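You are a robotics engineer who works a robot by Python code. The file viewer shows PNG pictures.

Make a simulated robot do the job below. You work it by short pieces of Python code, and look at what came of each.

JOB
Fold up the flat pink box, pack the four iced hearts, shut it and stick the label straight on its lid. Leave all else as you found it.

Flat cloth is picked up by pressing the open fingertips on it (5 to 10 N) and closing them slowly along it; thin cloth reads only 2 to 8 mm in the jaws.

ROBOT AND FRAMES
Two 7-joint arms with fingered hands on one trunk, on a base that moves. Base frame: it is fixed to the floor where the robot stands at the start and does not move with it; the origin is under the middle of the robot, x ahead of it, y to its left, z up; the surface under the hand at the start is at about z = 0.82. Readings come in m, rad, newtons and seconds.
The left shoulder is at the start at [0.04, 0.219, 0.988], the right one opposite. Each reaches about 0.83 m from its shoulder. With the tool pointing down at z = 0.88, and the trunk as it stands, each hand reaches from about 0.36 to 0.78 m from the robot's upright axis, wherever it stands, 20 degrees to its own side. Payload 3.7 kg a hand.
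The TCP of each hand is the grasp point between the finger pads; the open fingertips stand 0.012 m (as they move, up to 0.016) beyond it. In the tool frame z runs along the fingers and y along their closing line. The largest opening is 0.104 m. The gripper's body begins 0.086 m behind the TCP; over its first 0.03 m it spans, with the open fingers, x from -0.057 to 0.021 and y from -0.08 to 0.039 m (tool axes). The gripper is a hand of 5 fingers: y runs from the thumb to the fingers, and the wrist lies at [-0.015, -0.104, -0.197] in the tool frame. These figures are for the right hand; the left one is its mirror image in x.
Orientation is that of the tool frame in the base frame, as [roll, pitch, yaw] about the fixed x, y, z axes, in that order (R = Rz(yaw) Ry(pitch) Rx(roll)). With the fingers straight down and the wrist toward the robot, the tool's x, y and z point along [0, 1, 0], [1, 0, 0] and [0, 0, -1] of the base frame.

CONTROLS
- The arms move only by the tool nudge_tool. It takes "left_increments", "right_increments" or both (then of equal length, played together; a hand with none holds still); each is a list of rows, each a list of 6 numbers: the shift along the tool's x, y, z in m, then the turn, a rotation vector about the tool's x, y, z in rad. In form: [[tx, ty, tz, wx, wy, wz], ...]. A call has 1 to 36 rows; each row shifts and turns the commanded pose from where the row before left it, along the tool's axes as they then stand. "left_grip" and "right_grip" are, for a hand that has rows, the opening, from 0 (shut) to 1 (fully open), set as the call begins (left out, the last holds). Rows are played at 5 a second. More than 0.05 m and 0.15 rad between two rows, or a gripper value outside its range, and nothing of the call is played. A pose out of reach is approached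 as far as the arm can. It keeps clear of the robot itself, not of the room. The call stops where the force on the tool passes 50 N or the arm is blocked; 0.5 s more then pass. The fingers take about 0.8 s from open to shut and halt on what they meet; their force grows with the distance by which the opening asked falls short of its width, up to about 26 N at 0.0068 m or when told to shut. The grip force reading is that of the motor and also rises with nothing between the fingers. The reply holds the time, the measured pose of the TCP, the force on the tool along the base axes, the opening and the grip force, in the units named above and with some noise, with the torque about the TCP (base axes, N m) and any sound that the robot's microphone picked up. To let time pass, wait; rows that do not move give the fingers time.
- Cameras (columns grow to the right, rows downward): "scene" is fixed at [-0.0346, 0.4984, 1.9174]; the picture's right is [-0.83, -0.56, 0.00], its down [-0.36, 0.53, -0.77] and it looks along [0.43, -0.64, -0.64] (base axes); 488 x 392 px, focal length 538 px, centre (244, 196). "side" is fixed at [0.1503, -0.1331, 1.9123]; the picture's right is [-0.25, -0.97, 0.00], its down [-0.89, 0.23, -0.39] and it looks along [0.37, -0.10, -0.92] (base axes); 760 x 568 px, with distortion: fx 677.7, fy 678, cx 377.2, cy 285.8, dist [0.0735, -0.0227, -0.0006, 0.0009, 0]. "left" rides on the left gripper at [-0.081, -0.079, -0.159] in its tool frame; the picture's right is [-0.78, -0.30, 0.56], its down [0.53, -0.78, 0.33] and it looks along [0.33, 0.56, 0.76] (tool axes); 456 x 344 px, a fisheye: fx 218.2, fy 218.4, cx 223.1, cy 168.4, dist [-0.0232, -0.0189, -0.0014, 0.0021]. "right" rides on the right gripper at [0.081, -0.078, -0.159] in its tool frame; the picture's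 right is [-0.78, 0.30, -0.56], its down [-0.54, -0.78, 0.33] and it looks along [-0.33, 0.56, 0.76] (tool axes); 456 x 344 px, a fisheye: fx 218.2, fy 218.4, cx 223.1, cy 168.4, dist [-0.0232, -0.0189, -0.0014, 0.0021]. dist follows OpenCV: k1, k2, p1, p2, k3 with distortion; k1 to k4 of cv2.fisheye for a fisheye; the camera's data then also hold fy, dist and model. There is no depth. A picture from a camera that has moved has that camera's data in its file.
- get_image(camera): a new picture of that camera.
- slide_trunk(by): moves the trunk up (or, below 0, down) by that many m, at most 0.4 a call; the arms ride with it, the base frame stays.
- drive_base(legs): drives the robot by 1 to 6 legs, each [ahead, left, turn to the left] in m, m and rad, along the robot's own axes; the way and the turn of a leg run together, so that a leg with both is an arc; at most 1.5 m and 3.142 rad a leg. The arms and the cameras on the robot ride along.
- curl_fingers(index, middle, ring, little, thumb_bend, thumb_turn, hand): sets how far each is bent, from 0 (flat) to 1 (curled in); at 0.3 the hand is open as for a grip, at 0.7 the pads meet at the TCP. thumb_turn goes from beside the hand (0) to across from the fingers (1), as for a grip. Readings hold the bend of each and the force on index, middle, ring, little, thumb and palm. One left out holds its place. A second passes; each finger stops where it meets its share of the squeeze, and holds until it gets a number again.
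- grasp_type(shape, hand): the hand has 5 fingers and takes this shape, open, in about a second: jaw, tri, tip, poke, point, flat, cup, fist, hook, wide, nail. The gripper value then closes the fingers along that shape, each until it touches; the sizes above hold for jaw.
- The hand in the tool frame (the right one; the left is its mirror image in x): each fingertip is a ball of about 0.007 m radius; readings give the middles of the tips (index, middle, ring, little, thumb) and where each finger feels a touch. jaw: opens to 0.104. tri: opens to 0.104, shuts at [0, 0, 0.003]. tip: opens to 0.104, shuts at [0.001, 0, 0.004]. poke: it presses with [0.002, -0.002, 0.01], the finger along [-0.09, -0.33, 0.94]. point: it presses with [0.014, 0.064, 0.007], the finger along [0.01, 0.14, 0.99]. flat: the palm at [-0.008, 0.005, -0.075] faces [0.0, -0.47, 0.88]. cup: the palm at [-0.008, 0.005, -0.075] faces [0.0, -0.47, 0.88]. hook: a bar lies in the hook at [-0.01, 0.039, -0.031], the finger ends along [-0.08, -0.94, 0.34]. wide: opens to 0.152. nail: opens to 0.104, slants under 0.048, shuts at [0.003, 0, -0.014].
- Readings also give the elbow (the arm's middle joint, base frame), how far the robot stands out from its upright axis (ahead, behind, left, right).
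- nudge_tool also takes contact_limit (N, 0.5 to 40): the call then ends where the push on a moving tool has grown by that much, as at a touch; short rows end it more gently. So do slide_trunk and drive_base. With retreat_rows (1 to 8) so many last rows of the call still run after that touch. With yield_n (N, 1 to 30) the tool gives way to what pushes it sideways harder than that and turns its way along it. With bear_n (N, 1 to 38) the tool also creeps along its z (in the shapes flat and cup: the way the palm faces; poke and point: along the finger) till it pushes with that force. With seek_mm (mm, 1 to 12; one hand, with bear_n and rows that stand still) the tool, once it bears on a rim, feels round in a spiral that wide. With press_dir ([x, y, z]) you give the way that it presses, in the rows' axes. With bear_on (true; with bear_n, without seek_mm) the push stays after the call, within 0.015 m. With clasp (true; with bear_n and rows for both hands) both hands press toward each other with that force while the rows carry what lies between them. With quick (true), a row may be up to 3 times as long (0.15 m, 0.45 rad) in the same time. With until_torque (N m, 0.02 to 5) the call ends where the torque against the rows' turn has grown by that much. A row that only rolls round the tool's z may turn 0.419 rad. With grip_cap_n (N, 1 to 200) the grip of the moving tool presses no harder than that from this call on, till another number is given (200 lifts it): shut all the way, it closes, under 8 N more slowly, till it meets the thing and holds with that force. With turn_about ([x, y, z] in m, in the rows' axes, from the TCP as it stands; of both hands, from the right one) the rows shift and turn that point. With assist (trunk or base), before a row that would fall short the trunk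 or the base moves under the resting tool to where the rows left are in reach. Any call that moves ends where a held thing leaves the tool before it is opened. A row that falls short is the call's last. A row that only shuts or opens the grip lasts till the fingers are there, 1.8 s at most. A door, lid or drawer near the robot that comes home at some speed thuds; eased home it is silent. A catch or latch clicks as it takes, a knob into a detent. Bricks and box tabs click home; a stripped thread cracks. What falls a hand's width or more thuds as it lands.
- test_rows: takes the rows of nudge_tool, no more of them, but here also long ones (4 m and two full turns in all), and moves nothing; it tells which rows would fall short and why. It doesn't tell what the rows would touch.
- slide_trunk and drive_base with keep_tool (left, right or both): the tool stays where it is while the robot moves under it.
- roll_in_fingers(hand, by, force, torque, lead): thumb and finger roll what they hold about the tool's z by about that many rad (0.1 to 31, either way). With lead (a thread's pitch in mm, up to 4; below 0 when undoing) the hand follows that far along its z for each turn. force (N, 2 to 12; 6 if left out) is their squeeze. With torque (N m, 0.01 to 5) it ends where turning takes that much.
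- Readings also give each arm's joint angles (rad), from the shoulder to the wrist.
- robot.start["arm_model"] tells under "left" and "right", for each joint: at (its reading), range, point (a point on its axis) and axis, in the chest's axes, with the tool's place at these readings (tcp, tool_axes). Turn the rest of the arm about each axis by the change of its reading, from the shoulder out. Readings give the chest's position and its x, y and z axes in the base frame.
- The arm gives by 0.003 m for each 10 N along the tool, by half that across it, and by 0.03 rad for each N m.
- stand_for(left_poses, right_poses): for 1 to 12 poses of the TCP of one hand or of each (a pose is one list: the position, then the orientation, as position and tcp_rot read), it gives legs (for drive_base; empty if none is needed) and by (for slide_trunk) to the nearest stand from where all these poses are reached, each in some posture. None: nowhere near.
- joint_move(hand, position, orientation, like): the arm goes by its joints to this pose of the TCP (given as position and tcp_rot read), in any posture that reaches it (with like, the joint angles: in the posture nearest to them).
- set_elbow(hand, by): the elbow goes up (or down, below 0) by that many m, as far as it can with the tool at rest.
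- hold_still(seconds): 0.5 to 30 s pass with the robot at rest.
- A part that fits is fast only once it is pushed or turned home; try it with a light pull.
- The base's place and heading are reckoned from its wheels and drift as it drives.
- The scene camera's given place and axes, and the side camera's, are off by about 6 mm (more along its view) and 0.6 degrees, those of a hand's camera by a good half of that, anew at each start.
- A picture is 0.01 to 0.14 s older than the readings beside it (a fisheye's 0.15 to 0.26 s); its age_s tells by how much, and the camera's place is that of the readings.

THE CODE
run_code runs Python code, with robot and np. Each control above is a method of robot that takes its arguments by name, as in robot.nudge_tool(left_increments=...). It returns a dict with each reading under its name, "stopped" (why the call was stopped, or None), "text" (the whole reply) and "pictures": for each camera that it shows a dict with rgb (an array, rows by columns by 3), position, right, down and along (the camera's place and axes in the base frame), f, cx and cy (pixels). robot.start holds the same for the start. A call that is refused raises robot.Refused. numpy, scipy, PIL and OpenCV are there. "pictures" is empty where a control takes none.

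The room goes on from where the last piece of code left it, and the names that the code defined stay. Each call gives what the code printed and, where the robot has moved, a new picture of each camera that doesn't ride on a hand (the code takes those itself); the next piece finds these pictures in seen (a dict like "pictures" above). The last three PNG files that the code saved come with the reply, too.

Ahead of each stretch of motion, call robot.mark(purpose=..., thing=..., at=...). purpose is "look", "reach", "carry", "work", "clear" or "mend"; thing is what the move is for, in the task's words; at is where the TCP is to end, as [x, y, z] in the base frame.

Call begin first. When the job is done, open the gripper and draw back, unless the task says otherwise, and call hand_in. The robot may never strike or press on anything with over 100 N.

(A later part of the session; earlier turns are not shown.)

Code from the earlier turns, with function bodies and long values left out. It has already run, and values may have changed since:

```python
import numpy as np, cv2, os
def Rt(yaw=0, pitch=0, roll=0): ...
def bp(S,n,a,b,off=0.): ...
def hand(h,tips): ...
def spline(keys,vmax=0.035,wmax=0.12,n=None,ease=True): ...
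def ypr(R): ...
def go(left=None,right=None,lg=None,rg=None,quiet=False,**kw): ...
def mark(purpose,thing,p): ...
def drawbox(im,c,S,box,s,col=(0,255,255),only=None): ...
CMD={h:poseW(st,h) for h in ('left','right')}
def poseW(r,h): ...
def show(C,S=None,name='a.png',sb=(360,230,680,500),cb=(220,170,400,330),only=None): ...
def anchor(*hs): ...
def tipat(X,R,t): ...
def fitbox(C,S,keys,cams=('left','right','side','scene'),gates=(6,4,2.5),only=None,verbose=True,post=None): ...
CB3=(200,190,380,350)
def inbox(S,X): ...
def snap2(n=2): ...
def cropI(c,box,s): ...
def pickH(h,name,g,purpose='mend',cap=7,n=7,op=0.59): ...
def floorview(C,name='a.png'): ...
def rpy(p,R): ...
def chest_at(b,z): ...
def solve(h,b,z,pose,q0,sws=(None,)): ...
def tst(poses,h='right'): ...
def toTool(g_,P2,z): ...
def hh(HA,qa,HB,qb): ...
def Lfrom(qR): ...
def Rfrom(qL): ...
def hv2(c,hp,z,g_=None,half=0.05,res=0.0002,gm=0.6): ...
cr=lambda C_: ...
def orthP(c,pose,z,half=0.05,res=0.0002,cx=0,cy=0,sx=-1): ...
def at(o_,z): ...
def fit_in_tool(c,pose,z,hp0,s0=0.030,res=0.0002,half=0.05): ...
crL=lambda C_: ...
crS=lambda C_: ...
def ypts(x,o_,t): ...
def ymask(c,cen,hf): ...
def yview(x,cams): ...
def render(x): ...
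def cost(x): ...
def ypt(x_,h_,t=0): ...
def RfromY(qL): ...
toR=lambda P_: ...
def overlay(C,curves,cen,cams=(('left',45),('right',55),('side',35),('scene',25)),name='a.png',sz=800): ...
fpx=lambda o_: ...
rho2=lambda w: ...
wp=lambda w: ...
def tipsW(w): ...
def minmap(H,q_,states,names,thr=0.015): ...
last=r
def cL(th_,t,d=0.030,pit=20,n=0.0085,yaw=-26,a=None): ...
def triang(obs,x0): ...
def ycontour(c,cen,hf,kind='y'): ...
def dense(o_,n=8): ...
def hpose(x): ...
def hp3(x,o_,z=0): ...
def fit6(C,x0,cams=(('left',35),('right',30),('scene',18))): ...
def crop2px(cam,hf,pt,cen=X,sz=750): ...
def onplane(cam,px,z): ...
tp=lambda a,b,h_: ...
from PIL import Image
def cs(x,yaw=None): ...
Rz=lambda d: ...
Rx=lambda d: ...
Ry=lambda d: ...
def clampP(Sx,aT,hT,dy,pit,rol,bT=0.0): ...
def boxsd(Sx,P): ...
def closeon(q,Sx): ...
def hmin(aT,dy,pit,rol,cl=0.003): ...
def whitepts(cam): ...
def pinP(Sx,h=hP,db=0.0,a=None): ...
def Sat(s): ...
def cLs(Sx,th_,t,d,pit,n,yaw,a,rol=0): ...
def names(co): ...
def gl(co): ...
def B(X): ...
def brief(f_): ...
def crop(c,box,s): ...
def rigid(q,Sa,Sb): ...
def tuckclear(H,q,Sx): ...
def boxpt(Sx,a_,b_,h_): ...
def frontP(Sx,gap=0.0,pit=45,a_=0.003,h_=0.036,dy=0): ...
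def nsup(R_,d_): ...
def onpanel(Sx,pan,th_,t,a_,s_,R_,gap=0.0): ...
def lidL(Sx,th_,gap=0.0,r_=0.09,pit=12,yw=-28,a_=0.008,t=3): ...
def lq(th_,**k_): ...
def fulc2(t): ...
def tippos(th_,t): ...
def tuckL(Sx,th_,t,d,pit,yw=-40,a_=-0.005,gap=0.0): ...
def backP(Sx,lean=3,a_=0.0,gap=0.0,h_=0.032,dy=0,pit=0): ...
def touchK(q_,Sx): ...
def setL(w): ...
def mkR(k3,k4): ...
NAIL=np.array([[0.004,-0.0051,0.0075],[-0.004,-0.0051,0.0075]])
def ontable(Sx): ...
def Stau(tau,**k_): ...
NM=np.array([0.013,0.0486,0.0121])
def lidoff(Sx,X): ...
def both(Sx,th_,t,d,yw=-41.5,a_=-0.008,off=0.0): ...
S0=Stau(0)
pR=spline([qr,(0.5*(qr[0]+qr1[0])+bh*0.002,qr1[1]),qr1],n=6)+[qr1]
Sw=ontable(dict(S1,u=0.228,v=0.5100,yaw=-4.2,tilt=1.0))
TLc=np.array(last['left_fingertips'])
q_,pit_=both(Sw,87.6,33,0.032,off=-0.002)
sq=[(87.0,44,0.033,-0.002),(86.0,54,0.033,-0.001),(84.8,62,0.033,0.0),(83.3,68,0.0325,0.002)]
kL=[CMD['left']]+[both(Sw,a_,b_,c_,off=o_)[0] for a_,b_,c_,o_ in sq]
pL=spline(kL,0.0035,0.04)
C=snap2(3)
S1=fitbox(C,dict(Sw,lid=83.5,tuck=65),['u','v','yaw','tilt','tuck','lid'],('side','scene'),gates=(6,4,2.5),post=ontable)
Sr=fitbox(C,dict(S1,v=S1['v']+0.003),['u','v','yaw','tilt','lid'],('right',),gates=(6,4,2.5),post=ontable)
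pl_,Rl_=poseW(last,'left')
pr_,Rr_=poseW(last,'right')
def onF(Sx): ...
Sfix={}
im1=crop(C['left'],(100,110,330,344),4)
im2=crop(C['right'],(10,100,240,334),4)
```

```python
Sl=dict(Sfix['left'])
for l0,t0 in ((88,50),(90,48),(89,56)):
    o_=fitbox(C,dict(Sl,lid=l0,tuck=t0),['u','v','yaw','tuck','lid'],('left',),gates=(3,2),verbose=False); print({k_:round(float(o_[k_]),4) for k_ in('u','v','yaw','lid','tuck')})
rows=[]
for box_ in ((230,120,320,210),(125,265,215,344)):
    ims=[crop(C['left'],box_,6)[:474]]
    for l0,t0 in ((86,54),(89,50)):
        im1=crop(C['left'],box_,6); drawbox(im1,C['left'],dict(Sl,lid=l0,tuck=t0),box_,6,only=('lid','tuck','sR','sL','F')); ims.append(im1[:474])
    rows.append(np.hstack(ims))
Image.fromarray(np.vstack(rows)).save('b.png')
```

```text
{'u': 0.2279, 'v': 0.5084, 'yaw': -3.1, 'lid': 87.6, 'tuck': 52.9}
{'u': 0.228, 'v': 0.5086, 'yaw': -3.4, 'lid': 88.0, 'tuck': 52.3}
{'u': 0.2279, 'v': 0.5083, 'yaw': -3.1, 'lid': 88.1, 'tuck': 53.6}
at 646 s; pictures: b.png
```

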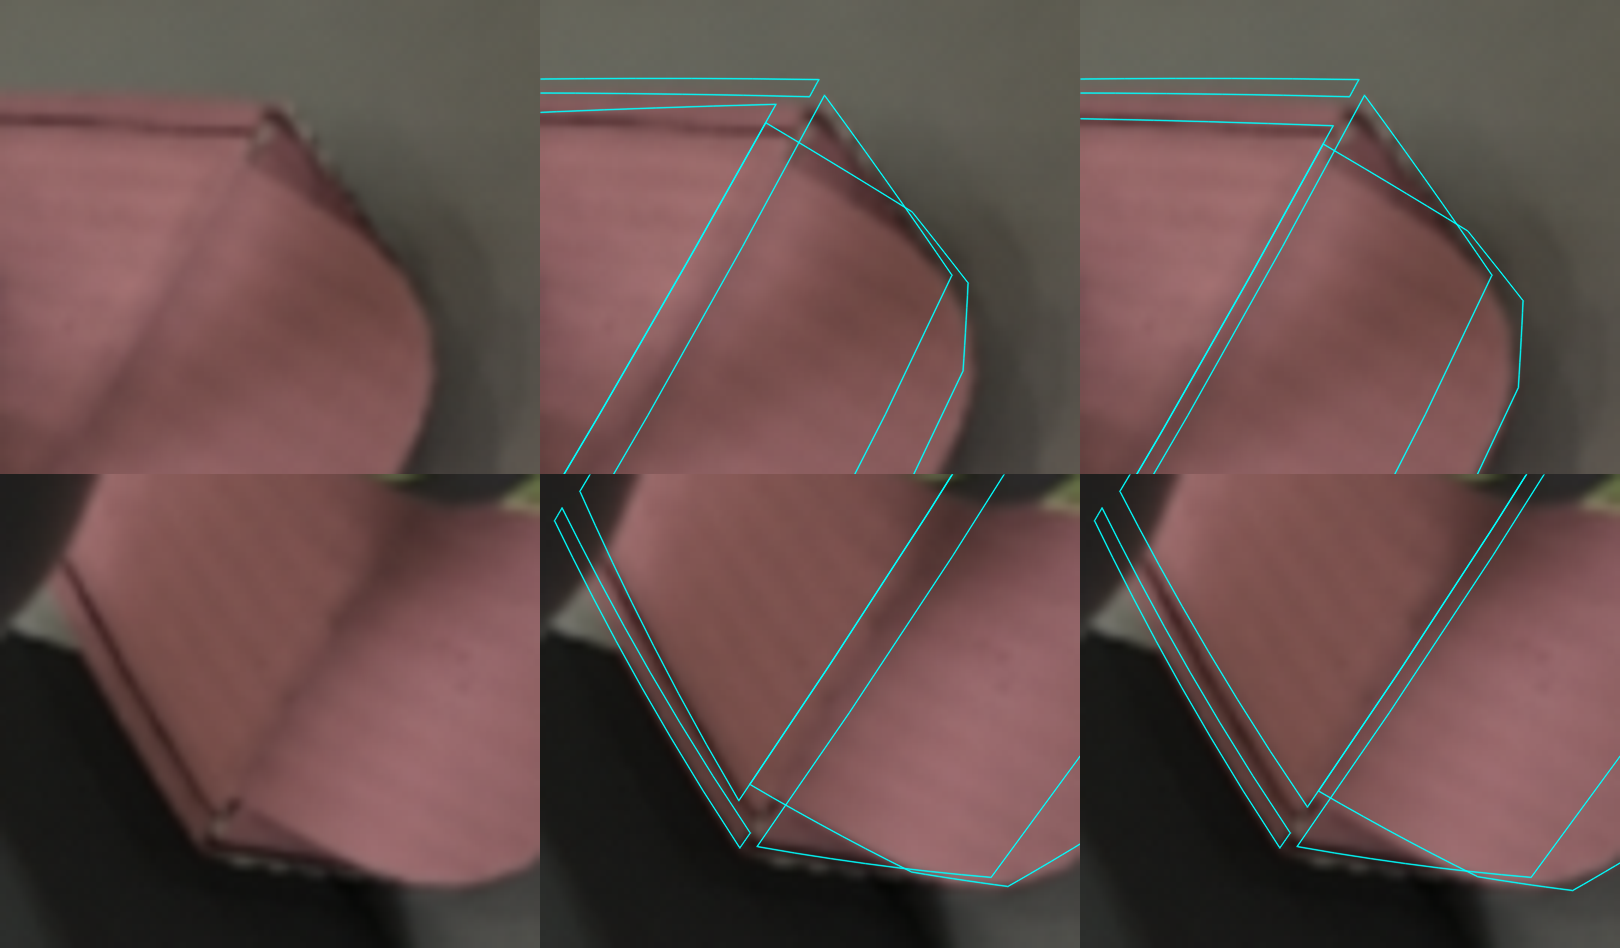

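```python
Sw=dict(Sl,u=0.2279,v=0.5085,yaw=-3.4,tilt=0,z=0.8206)
TLc=np.array([[-0.0091,0.0474,0.004],[0.0085,0.047,0.004],[0.0251,-0.0075,-0.055],[0.036,-0.0084,-0.062],[-0.0004,-0.0482,0.0034]]); HLc=hand('left',TLc)
HRn=hand('right',np.array(last['right_fingertips'])); qRn=poseW(last,'right')
def tq(th_,t,d,pit,lag=0.003,yw=-41): return tuckL(Sw,th_,t,d,pit,yw,-0.007,-lag)
def rep(q_,th_,t):
    Sy=dict(Sw,lid=th_,tuck=t); nrm=bp(Sy,'tuck',0,0.22,-1)-bp(Sy,'tuck',0,0.22,0)
    return (inbox(Sw,q_[0]+q_[1]@TLc[4]).round(4).tolist(),'nail %.1f'%(1000*(NAIL@(q_[1].T@-nrm)).max()),'finger %.1f'%(1000*lidoff(Sy,q_[0]+q_[1]@NM)),float(hh(HRn,qRn,HLc,q_)[0]))
print('cmd',rep(CMD['left'],88.3,52.5))
for d_ in (0.028,0.030): print(rep(tq(88.3,52.5,d_,18.5),88.3,52.5))
sq=[(87.8,61,0.0295,19),(86.5,70,0.029,19),(83,78,0.028,19),(76.5,86,0.0275,18.5),(69,93,0.027,18),(63,97,0.027,18),(61.5,103,0.0265,18),(68,103,0.0265,18)]
for x_ in sq: print(x_,rep(tq(*x_),*x_[:2]),tippos(*x_[:2]).round(4))
```

```text
cmd ([-0.0115, -0.068, 0.0347], 'nail 6.2', 'finger 6.6', 30.5)
([-0.007, -0.0698, 0.0327], 'nail 6.1', 'finger 4.2', 31.8)
([-0.007, -0.0711, 0.0311], 'nail 6.1', 'finger 2.6', 32.9)
(87.8, 61, 0.0295, 19) ([-0.007, -0.0677, 0.0294], 'nail 5.2', 'finger 1.5', 30.2) [ 0.1227 -0.0346]
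(86.5, 70, 0.029, 19) ([-0.007, -0.0642, 0.0298], 'nail 4.2', 'finger 1.1', 26.9) [ 0.1172 -0.0351]
(83, 78, 0.028, 19) ([-0.007, -0.0614, 0.0356], 'nail 3.6', 'finger 5.0', 24.5) [ 0.1134 -0.0303]
(76.5, 86, 0.0275, 18.5) ([-0.007, -0.0587, 0.0468], 'nail 3.3', 'finger 12.0', 22.7) [ 0.1103 -0.0196]
(69, 93, 0.027, 18) ([-0.007, -0.055, 0.0599], 'nail 3.3', 'finger 20.4', 20.7) [ 0.1068 -0.007 ]
(63, 97, 0.027, 18) ([-0.007, -0.0517, 0.0699], 'nail 3.6', 'finger 27.0', 19.0) [0.104 0.003]
(61.5, 103, 0.0265, 18) ([-0.007, -0.0485, 0.0717], 'nail 2.9', 'finger 29.1', 16.5) [0.0994 0.0042]
(68, 103, 0.0265, 18) ([-0.007, -0.0504, 0.0603], 'nail 2.0', 'finger 21.8', 16.9) [ 0.0993 -0.0071]
at 646 s; pictures: none, as the robot has not moved
```

```python
bh=bp(Sw,'base',0,1,0)-bp(Sw,'base',0,0,0)
def tq(th_,t,d,pit,lag=0.003,yw=-41):
    q_=tuckL(Sw,th_,t,d,pit,yw,-0.010,-0.0005); return (q_[0]+bh*lag,q_[1])
sq=[(87.8,61,0.0295,19),(86.3,70,0.030,19.5),(82.5,78,0.0295,19.5)]
kL=[CMD['left']]+[tq(*x_) for x_ in sq]
for x_,q_ in zip(sq,kL[1:]): print(x_,rep(q_,*x_[:2]))
pL=spline(kL,0.003,0.04); print(len(pL))
mark('work','fold the tuck flap of the lid',pL[-1][0])
r=go(left=pL,contact_limit=9)
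print(last['left_finger forces'],last['right_finger forces'],last['left_fingertips'][4])
def measure(l0,t0,name='b.png'):
    global C,Sml,Smr,Smf
    C=snap2(3)
    Sml=fitbox(C,dict(Sw,lid=l0,tuck=t0),['u','v','yaw','lid','tuck'],('left',),gates=(6,4,2.5),verbose=False)
    Smr=fitbox(C,dict(Sw,u=0.2256,v=0.5128,yaw=-4.1,lid=l0,tuck=t0),['u','v','yaw','lid','tuck'],('right',),gates=(6,4,2.5),verbose=False)
    Smf=fitbox(C,dict(Sw,u=0.2267,v=0.5095,lid=l0,tuck=t0),['u','v','yaw','lid','tuck'],('side','scene'),gates=(4,2.5),verbose=False)
    for o_ in (Sml,Smr,Smf): print({k_:round(float(o_[k_]),4) for k_ in('u','v','yaw','lid','tuck')})
    bx=(100,90,330,344); im0=crop(C['left'],bx,4); im1=im0.copy(); drawbox(im1,C['left'],Sml,bx,4,only=('lid','tuck','sR','sL','F'))
    Image.fromarray(np.hstack([im0,im1])).save(name)
    pl_,Rl_=poseW(last,'left')
    if last.get('left_touch'): print('touch',[None if x_ is None else inbox(Sw,pl_+Rl_@np.array(x_)).round(4).tolist() for x_ in last['left_touch']])
    print('thumb',inbox(Sw,pl_+Rl_@np.array(last['left_fingertips'][4])).round(4))
measure(83,77)
show(C,Smf,'a.png',(330,240,650,510),CB3)
```

```text
(87.8, 61, 0.0295, 19) ([-0.01, -0.0669, 0.0307], 'nail 5.2', 'finger 2.8', 28.3)
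(86.3, 70, 0.03, 19.5) ([-0.01, -0.064, 0.0302], 'nail 4.3', 'finger 2.3', 25.9)
(82.5, 78, 0.0295, 19.5) ([-0.01, -0.0614, 0.036], 'nail 3.7', 'finger 5.9', 23.5)
6
t=647.2 stopped=None
  left p [0.245  0.4783 0.8734] ypr [-43.9  19.1   0.1] dcmd [ 0.  -1.5 -2.5] F [-0.3 -4.3  0.4] w 0.0822 ff [0.1, 0.0, 0.0, 0.0, 4.0, 0.0] elb [-0.165  0.289  1.073] m0.28 sw69
  right p [0.2161 0.5729 0.877 ] ypr [82.9  0.1 -0.1] dcmd [-1.  -0.3  1.7] F [-0.2  4.4  0.6] w 0.0906 ff [2.7, 0.1, 0.0, 0.0, 1.9, 0.0] elb [0.341 0.284 1.104] m0.64 sw59
  > left_touch: [-, -, -, -, [0.0028, -0.047, 0.007]] | right_touch: [[0.0085, 0.0516, 0.0044], -, -, -, [0.0035, -0.0493, 0.0047]] | left joints allow a turn about the tool's z of: [0.349, -0.698] | stops so far: 1
[0.1, 0.0, 0.0, 0.0, 4.0, 0.0] [2.7, 0.1, 0.0, 0.0, 1.9, 0.0] [-0.0008, -0.0492, 0.0019]
{'u': 0.2271, 'v': 0.5121, 'yaw': -1.5, 'lid': 82.5, 'tuck': 66.8}
{'u': 0.2242, 'v': 0.5154, 'yaw': -3.9, 'lid': 89.4, 'tuck': 53.0}
{'u': 0.2261, 'v': 0.5127, 'yaw': -3.1, 'lid': 82.8, 'tuck': 63.0}
touch [None, None, None, None, [-0.0106, -0.0594, 0.0308]]
thumb [-0.0103 -0.0646  0.0349]
at 647 s; pictures: scene, side, b.png, a.png
```

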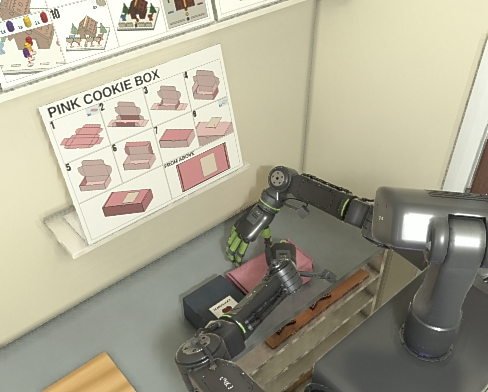

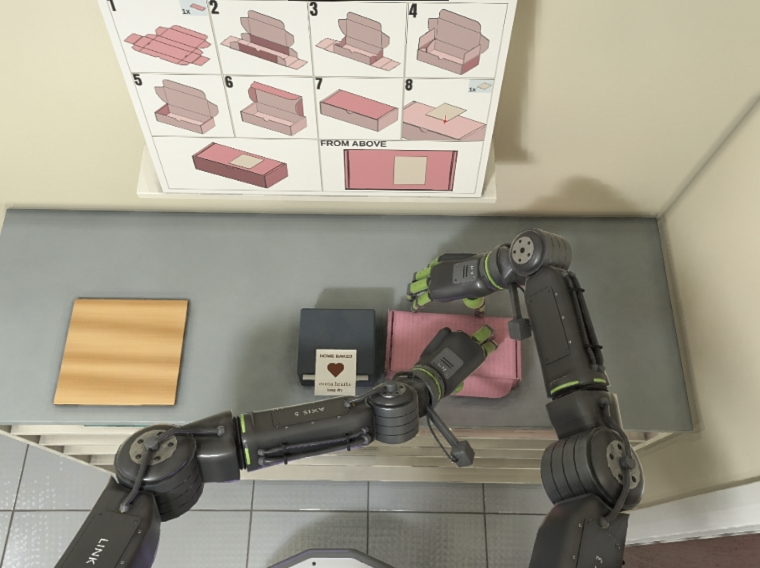

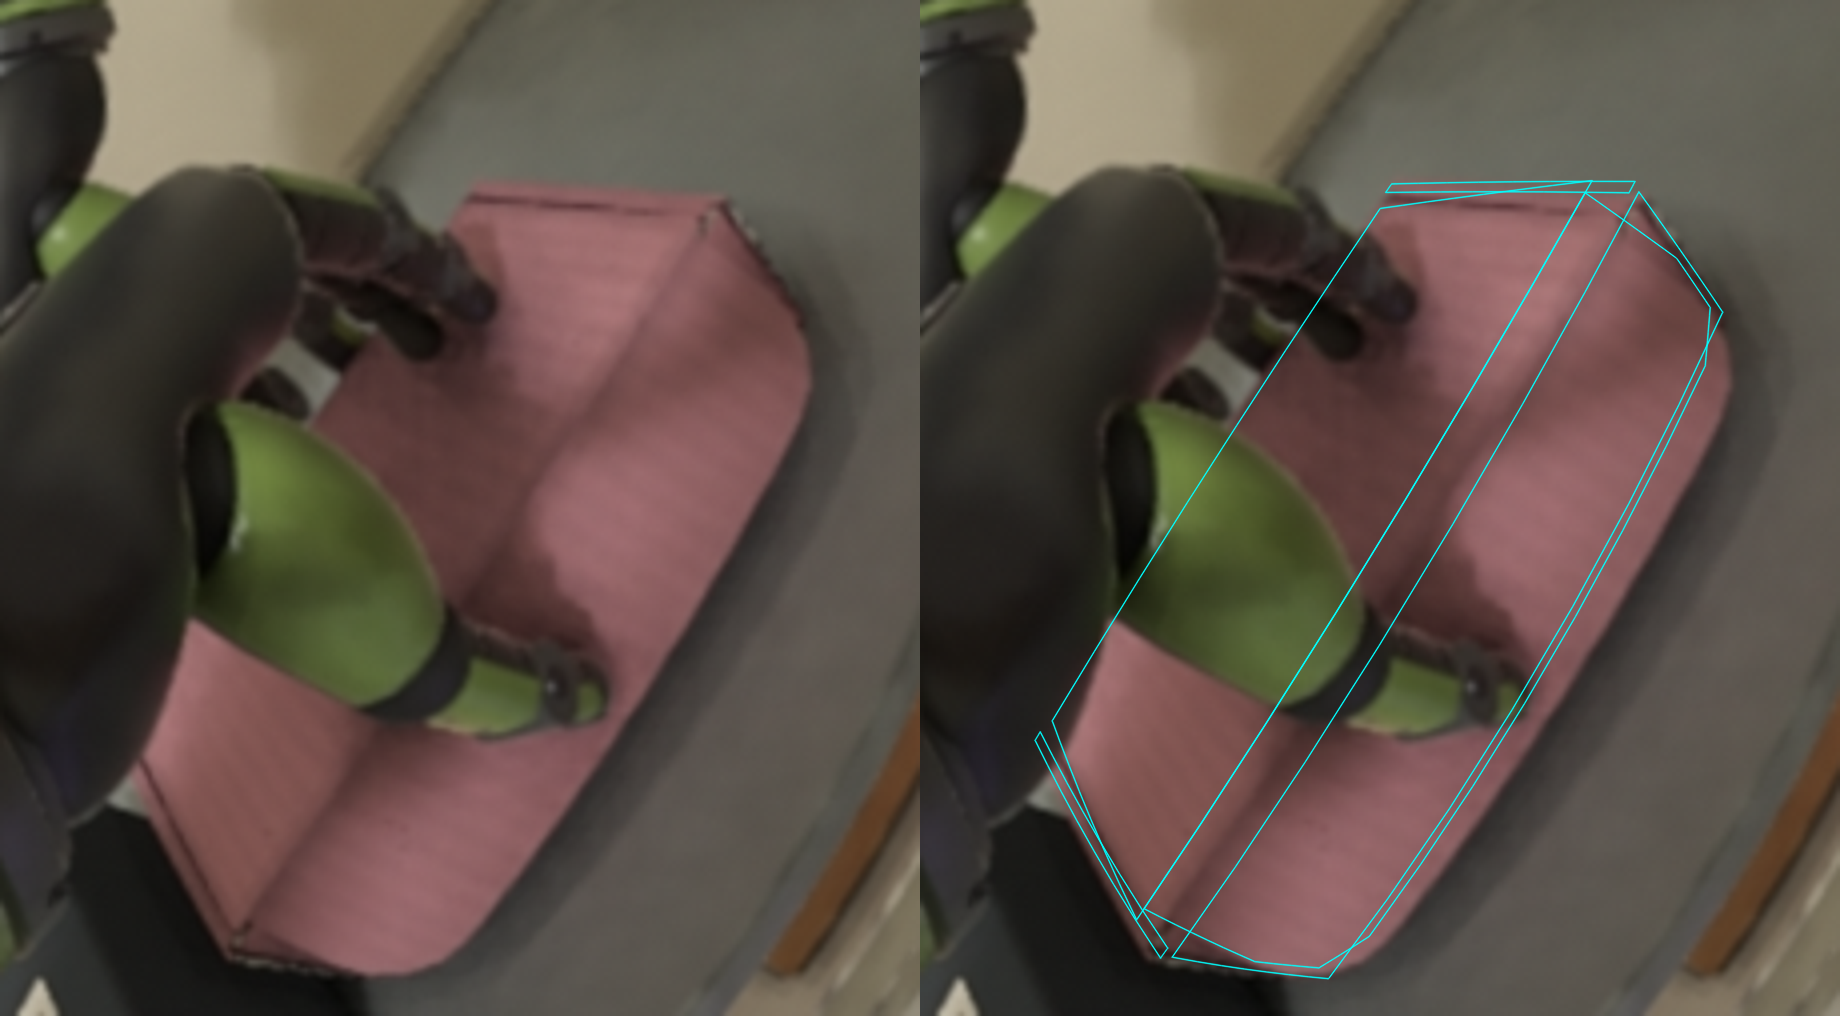

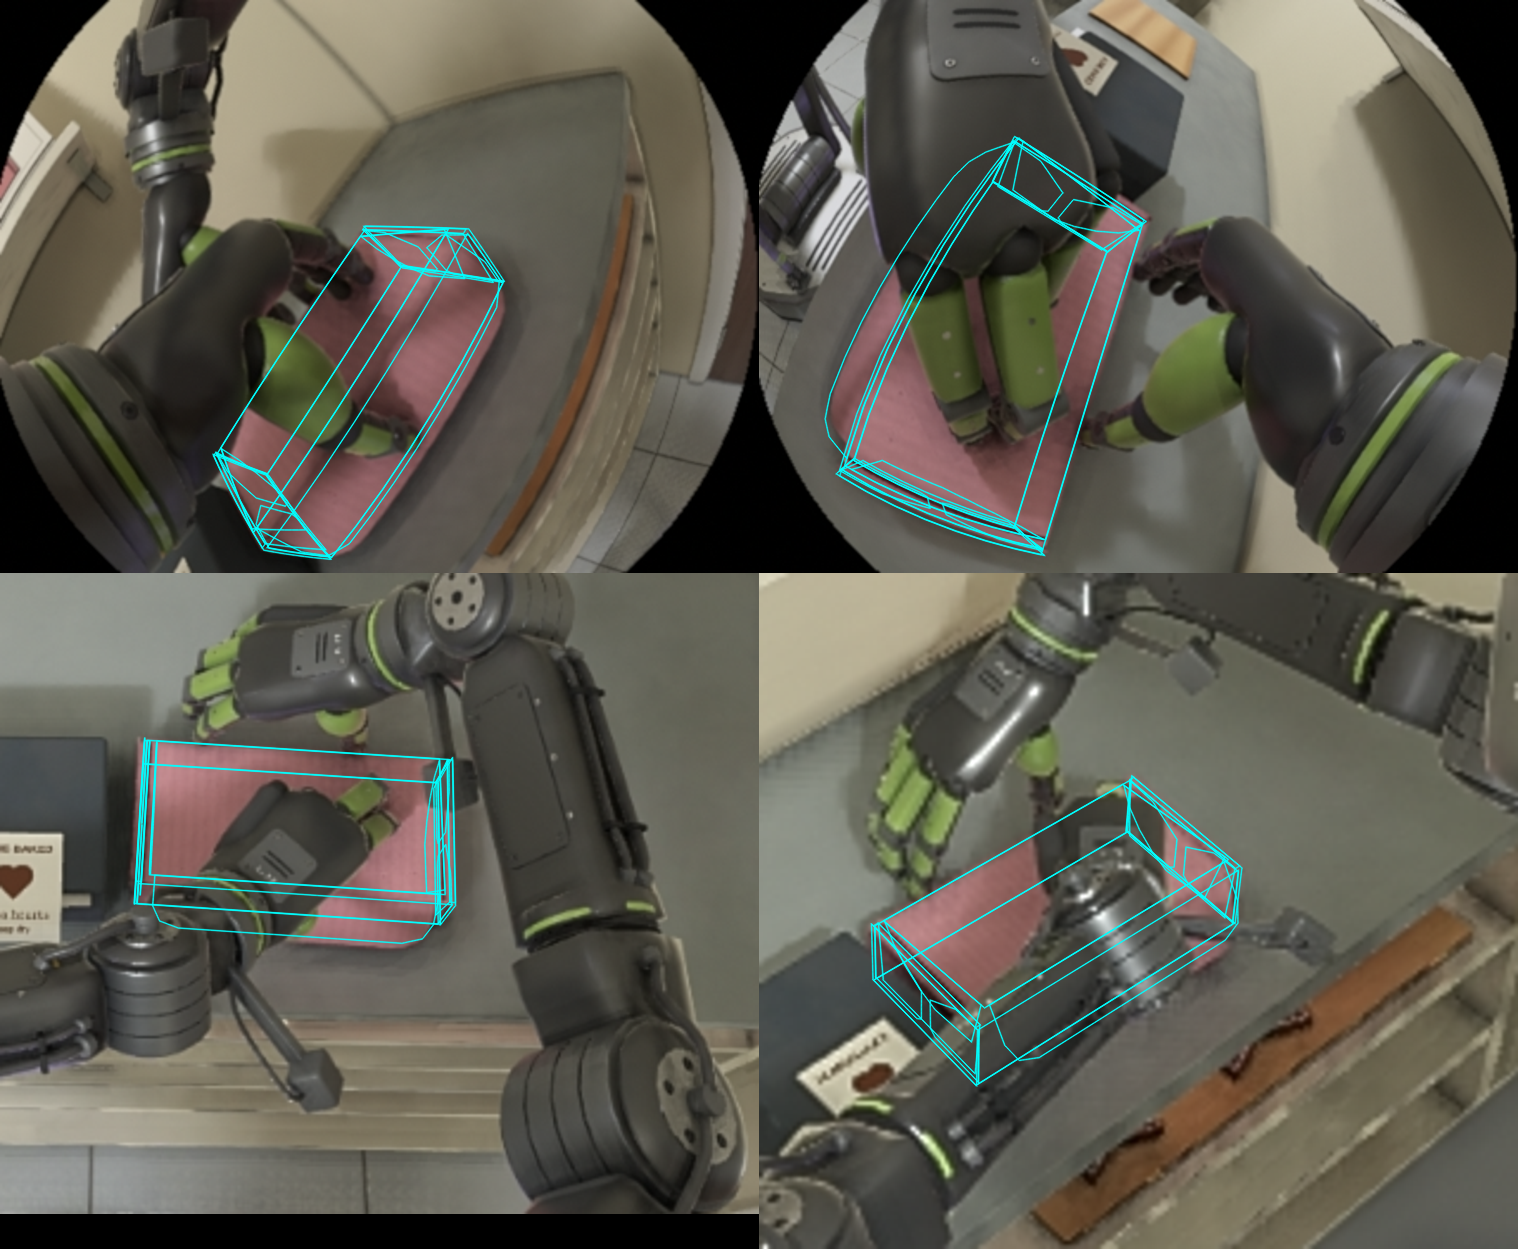

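```python
for l0,t0 in ((88.5,59),):
    o_=fitbox(C,dict(Sw,v=0.5115,lid=l0,tuck=t0),['u','v','yaw','lid','tuck'],('left',),gates=(3,2),verbose=False); print({k_:round(float(o_[k_]),4) for k_ in('u','v','yaw','lid','tuck')})
Sw=dict(Sw,u=0.2275,v=0.5115,yaw=-3.2)
def tq(th_,t,d,pit,lag=0.003,up=0.001,yw=-41.3):
    X=bp(dict(Sw,lid=th_,tuck=t),'tuck',-0.010,0.2003+d,-0.0074)+bh*lag+[0,0,up]
    return tipat(X,Rt(Sw['yaw']+yw,pit,0),TLc[4])
q_=tq(88.5,59,0.025,19.5); print('model-cmd',np.round(1000*(q_[0]-CMD['left'][0]),1),np.round(ypr(CMD['left'][1]),1),np.round(ypr(q_[1]),1))
sq=[(84,65,0.0243,19),(78,75,0.0237,18.5),(71,85,0.023,18),(64,93,0.0225,18)]
kL=[CMD['left']]+[tq(*x_) for x_ in sq]
for x_,q_ in zip(sq,kL[1:]): print(x_,rep(q_,*x_[:2]))
pL=spline(kL,0.0045,0.04); print(len(pL))
mark('work','fold the tuck flap of the lid',pL[-1][0])
r=go(left=pL,contact_limit=8)
print(last['left_finger forces'],last['right_finger forces'],last['left_fingertips'][4])
measure(66,90)
show(C,Sml,'a.png',(330,240,650,510),CB3)
```

```text
{'u': 0.2278, 'v': 0.5137, 'yaw': -2.4, 'lid': 86.8, 'tuck': 56.0}
model-cmd [-0.3 -0.7 -1.2] [-44.4  19.5  -0. ] [-44.5  19.5  -0. ]
(84, 65, 0.0243, 19) ([-0.01, -0.0637, 0.0427], 'nail 5.2', 'finger 12.4', 22.9)
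(78, 75, 0.0237, 18.5) ([-0.01, -0.0606, 0.0522], 'nail 4.6', 'finger 17.7', 20.7)
(71, 85, 0.023, 18) ([-0.01, -0.0562, 0.0637], 'nail 4.1', 'finger 24.7', 18.0)
(64, 93, 0.0225, 18) ([-0.01, -0.0512, 0.0752], 'nail 4.0', 'finger 32.5', 13.7)
11
t=649.9 stopped=None
  left p [0.2448 0.493  0.9133] ypr [-44.   17.9  -0.3] dcmd [-0.9 -0.2 -0.6] F [ 0.5 -0.1  0.9] w 0.0829 ff [0.0, 0.0, 0.1, 0.0, 0.8, 0.1] elb [-0.161  0.305  1.102] m0.27 sw73
  right p [0.2171 0.5701 0.8751] ypr [83.  -0.  -0.3] dcmd [ 0.  -3.1 -0.2] F [0.1 1.5 0. ] w 0.0902 ff [0.4, 0.0, 0.1, 0.0, 0.3, 0.1] elb [0.338 0.283 1.107] m0.63 sw59
  > left_touch: [-, -, -, -, [0.0066, -0.0531, 0.0098]] | right_touch: [[0.0119, 0.0523, 0.0044], -, -, -, [0.0064, -0.0518, 0.0045]] | left joints allow a turn about the tool's z of: [0.349, -0.698] | stops so far: 1
[0.0, 0.0, 0.1, 0.0, 0.8, 0.1] [0.4, 0.0, 0.1, 0.0, 0.3, 0.1] [0.0, -0.0481, 0.0034]
{'u': 0.2272, 'v': 0.5105, 'yaw': -2.8, 'lid': 65.8, 'tuck': 94.9}
{'u': 0.2254, 'v': 0.5129, 'yaw': -3.7, 'lid': 76.3, 'tuck': 72.7}
{'u': 0.2269, 'v': 0.509, 'yaw': -2.7, 'lid': 65.2, 'tuck': 94.6}
touch [None, None, None, None, [-0.0178, -0.0491, 0.0671]]
thumb [-0.011  -0.0513  0.0747]
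at 650 s; pictures: scene, side, b.png, a.png
```

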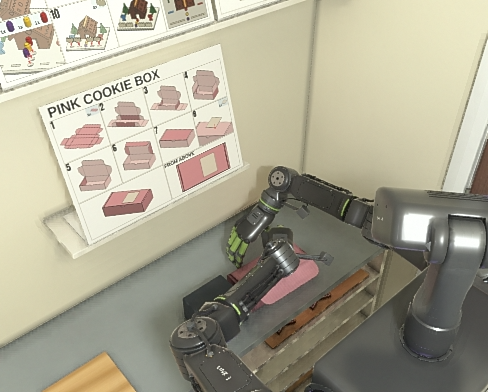

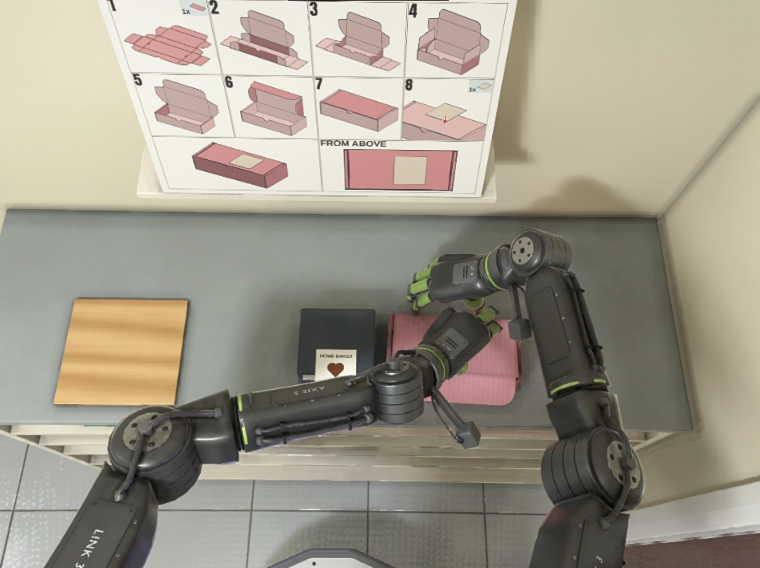

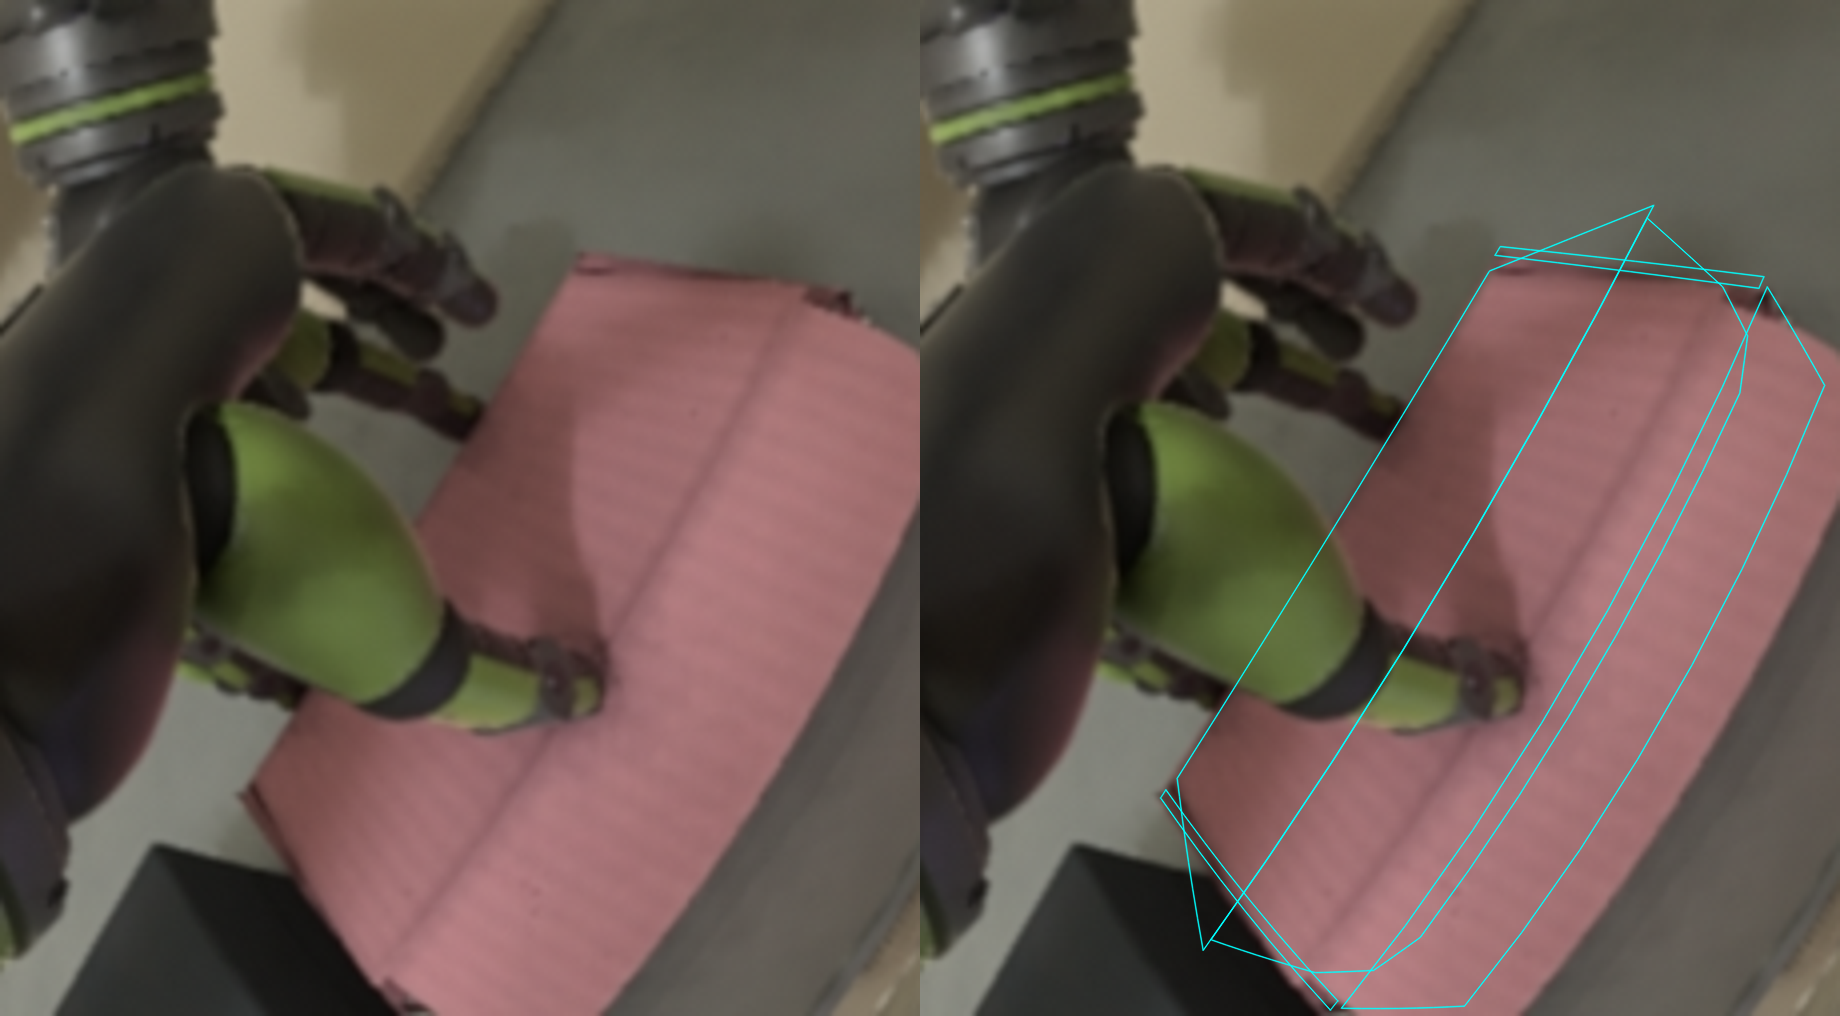

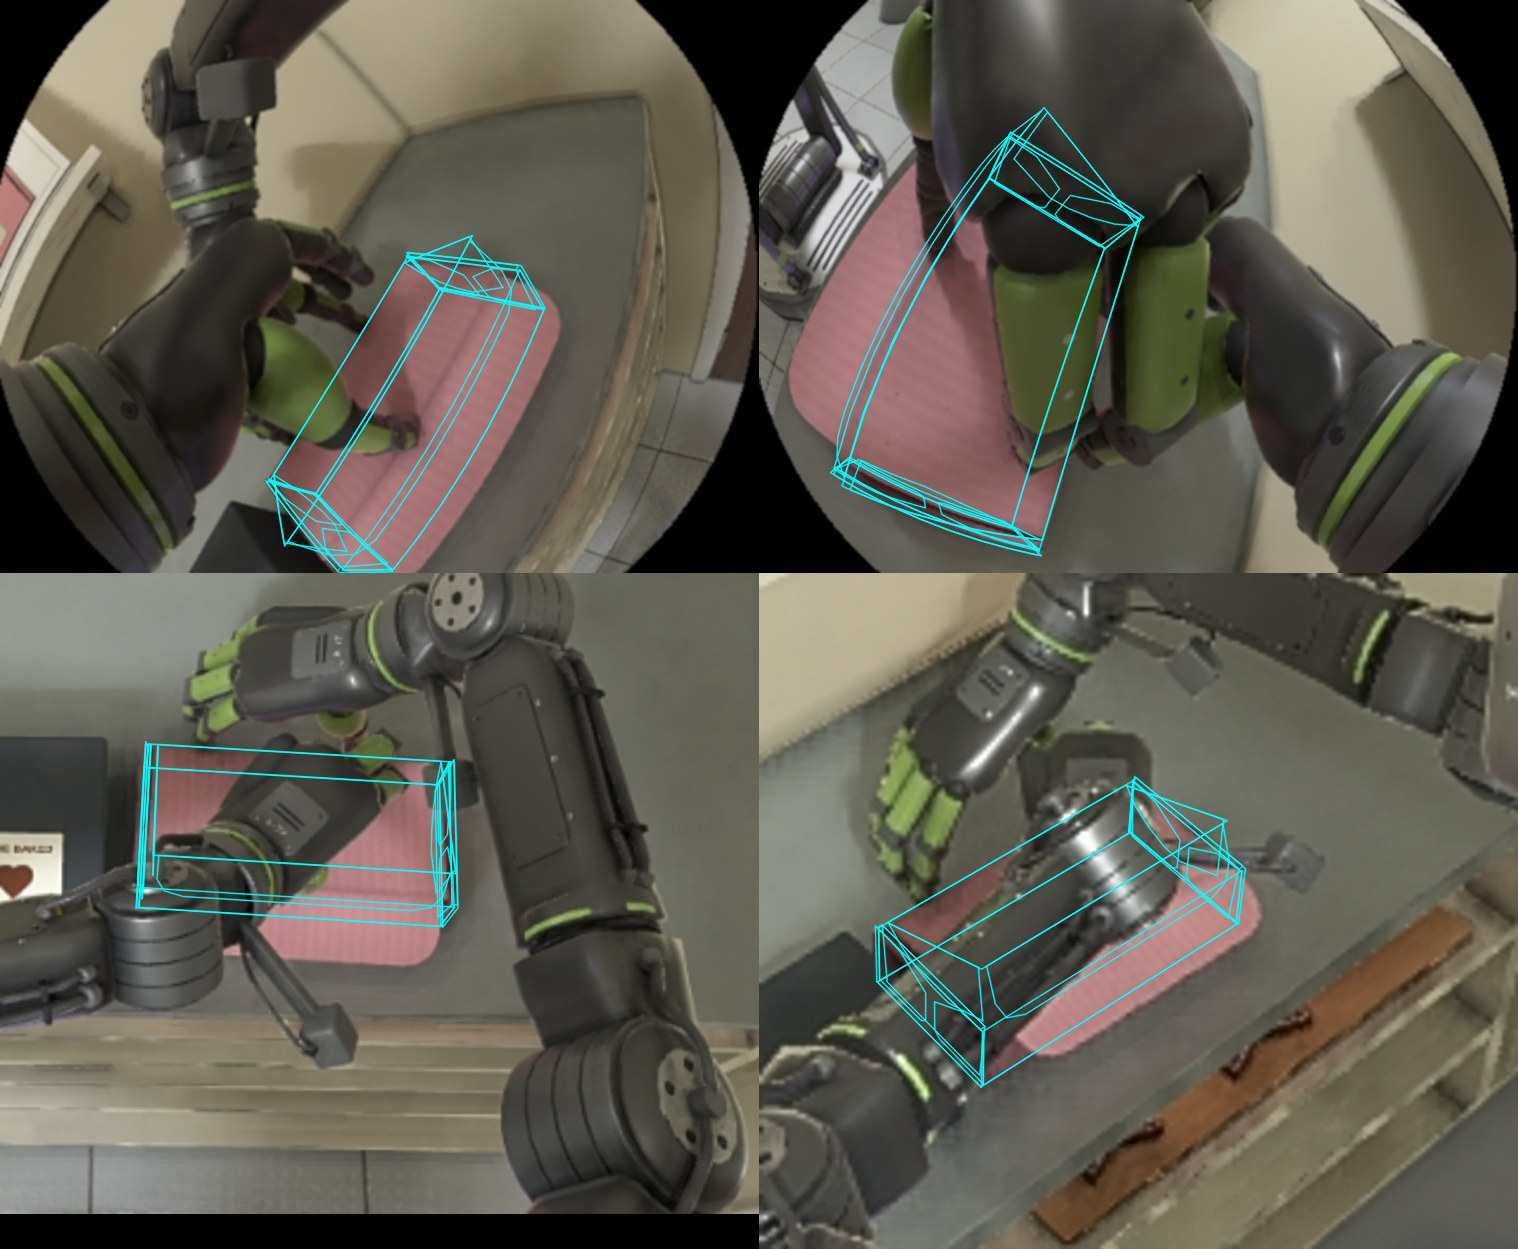

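```python
Sx=fitbox(C,dict(Sw,v=0.510,lid=80,tuck=28),['u','v','yaw','lid','tuck'],('left','side','scene'),gates=(6,4,2.5))
show(C,Sx,'a.png',(330,240,650,510),CB3)
Sw=dict(Sw,u=0.2272,v=0.5100,yaw=-3.0); bh=bp(Sw,'base',0,1,0)-bp(Sw,'base',0,0,0)
NAIL=np.array([[0.006,-0.0045,0.007],[-0.004,-0.005,0.0075]])
def tq(th_,t,d,pit,yw=-36,lag=0.0,up=0.0):
    R_=Rt(Sw['yaw']+yw,pit,0); Sy=dict(Sw,lid=th_,tuck=t); X=bp(Sy,'tuck',-0.010,0.2003+d,0); nrm=bp(Sy,'tuck',-0.010,0.2003+d,-1)-X
    n_=max(0.0066,(NAIL@(R_.T@-nrm)).max())+0.0008
    return tipat(X+nrm*n_+bh*lag+[0,0,up],R_,TLc[4])
anchor('left')
sq=[(78,29,0.012,18,-40,0,0),(79,31,0.026,18,-38,0,0),(83,34,0.036,18,-36,0,0),(88,40,0.037,19.5,-35,0.001,0),(88.3,49,0.037,21,-35,0.0025,0),(88.2,58,0.0368,22,-35,0.004,0),(86.8,67,0.036,22,-35,0.0045,0.0005),(84.5,75,0.0352,21.5,-35,0.005,0.001),(81,82,0.0345,20,-36,0.005,0.001)]
print(rep(CMD['left'],80,28))
for x_ in sq: print(x_,rep(tq(*x_),*x_[:2]))
```

```text
{'u': 0.2276, 'v': 0.5105, 'yaw': -3.7, 'F': 90.5, 'K': 90.5, 'lid': 82.7, 'eKL': 90.0, 'eKR': 90.0, 'eFL': 90.0, 'oL': 90.0, 'sL': 90.0, 'iL': 90.0, 'eFR': 90.0, 'z': 0.8206, 'tilt': 0.0, 'bank': 0.0, 'wR': 95.0, 'oR': 90.0, 'wL': 91.7, 'sR': 90.0, 'iR': 90.0, 'tuck': 20.3} med 0.39 {'left': (321, 497), 'side': (153, 2839), 'scene': (137, 1339)}
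([-0.0107, -0.0501, 0.0747], 'nail 8.3', 'finger 42.0', 14.2)
(78, 29, 0.012, 18, -40, 0, 0) ([-0.01, -0.0606, 0.0743], 'nail 8.3', 'finger 38.8', 21.3)
(79, 31, 0.026, 18, -38, 0, 0) ([-0.01, -0.0743, 0.0668], 'nail 8.2', 'finger 30.0', 29.4)
(83, 34, 0.036, 18, -36, 0, 0) ([-0.01, -0.0838, 0.0517], 'nail 8.0', 'finger 17.4', 35.1)
(88, 40, 0.037, 19.5, -35, 0.001, 0) ([-0.01, -0.0815, 0.0354], 'nail 7.5', 'finger 8.1', 33.5)
(88.3, 49, 0.037, 21, -35, 0.0025, 0) ([-0.01, -0.0765, 0.0292], 'nail 7.0', 'finger 4.8', 30.2)
(88.2, 58, 0.0368, 22, -35, 0.004, 0) ([-0.01, -0.0708, 0.0249], 'nail 6.3', 'finger 2.1', 25.7)
(86.8, 67, 0.036, 22, -35, 0.0045, 0.0005) ([-0.01, -0.0661, 0.0253], 'nail 5.5', 'finger 1.8', 21.1)
(84.5, 75, 0.0352, 21.5, -35, 0.005, 0.001) ([-0.01, -0.062, 0.0284], 'nail 4.8', 'finger 3.2', 16.4)
(81, 82, 0.0345, 20, -36, 0.005, 0.001) ([-0.01, -0.0592, 0.034], 'nail 4.3', 'finger 4.8', 13.3)
at 650 s; pictures: a.png
```

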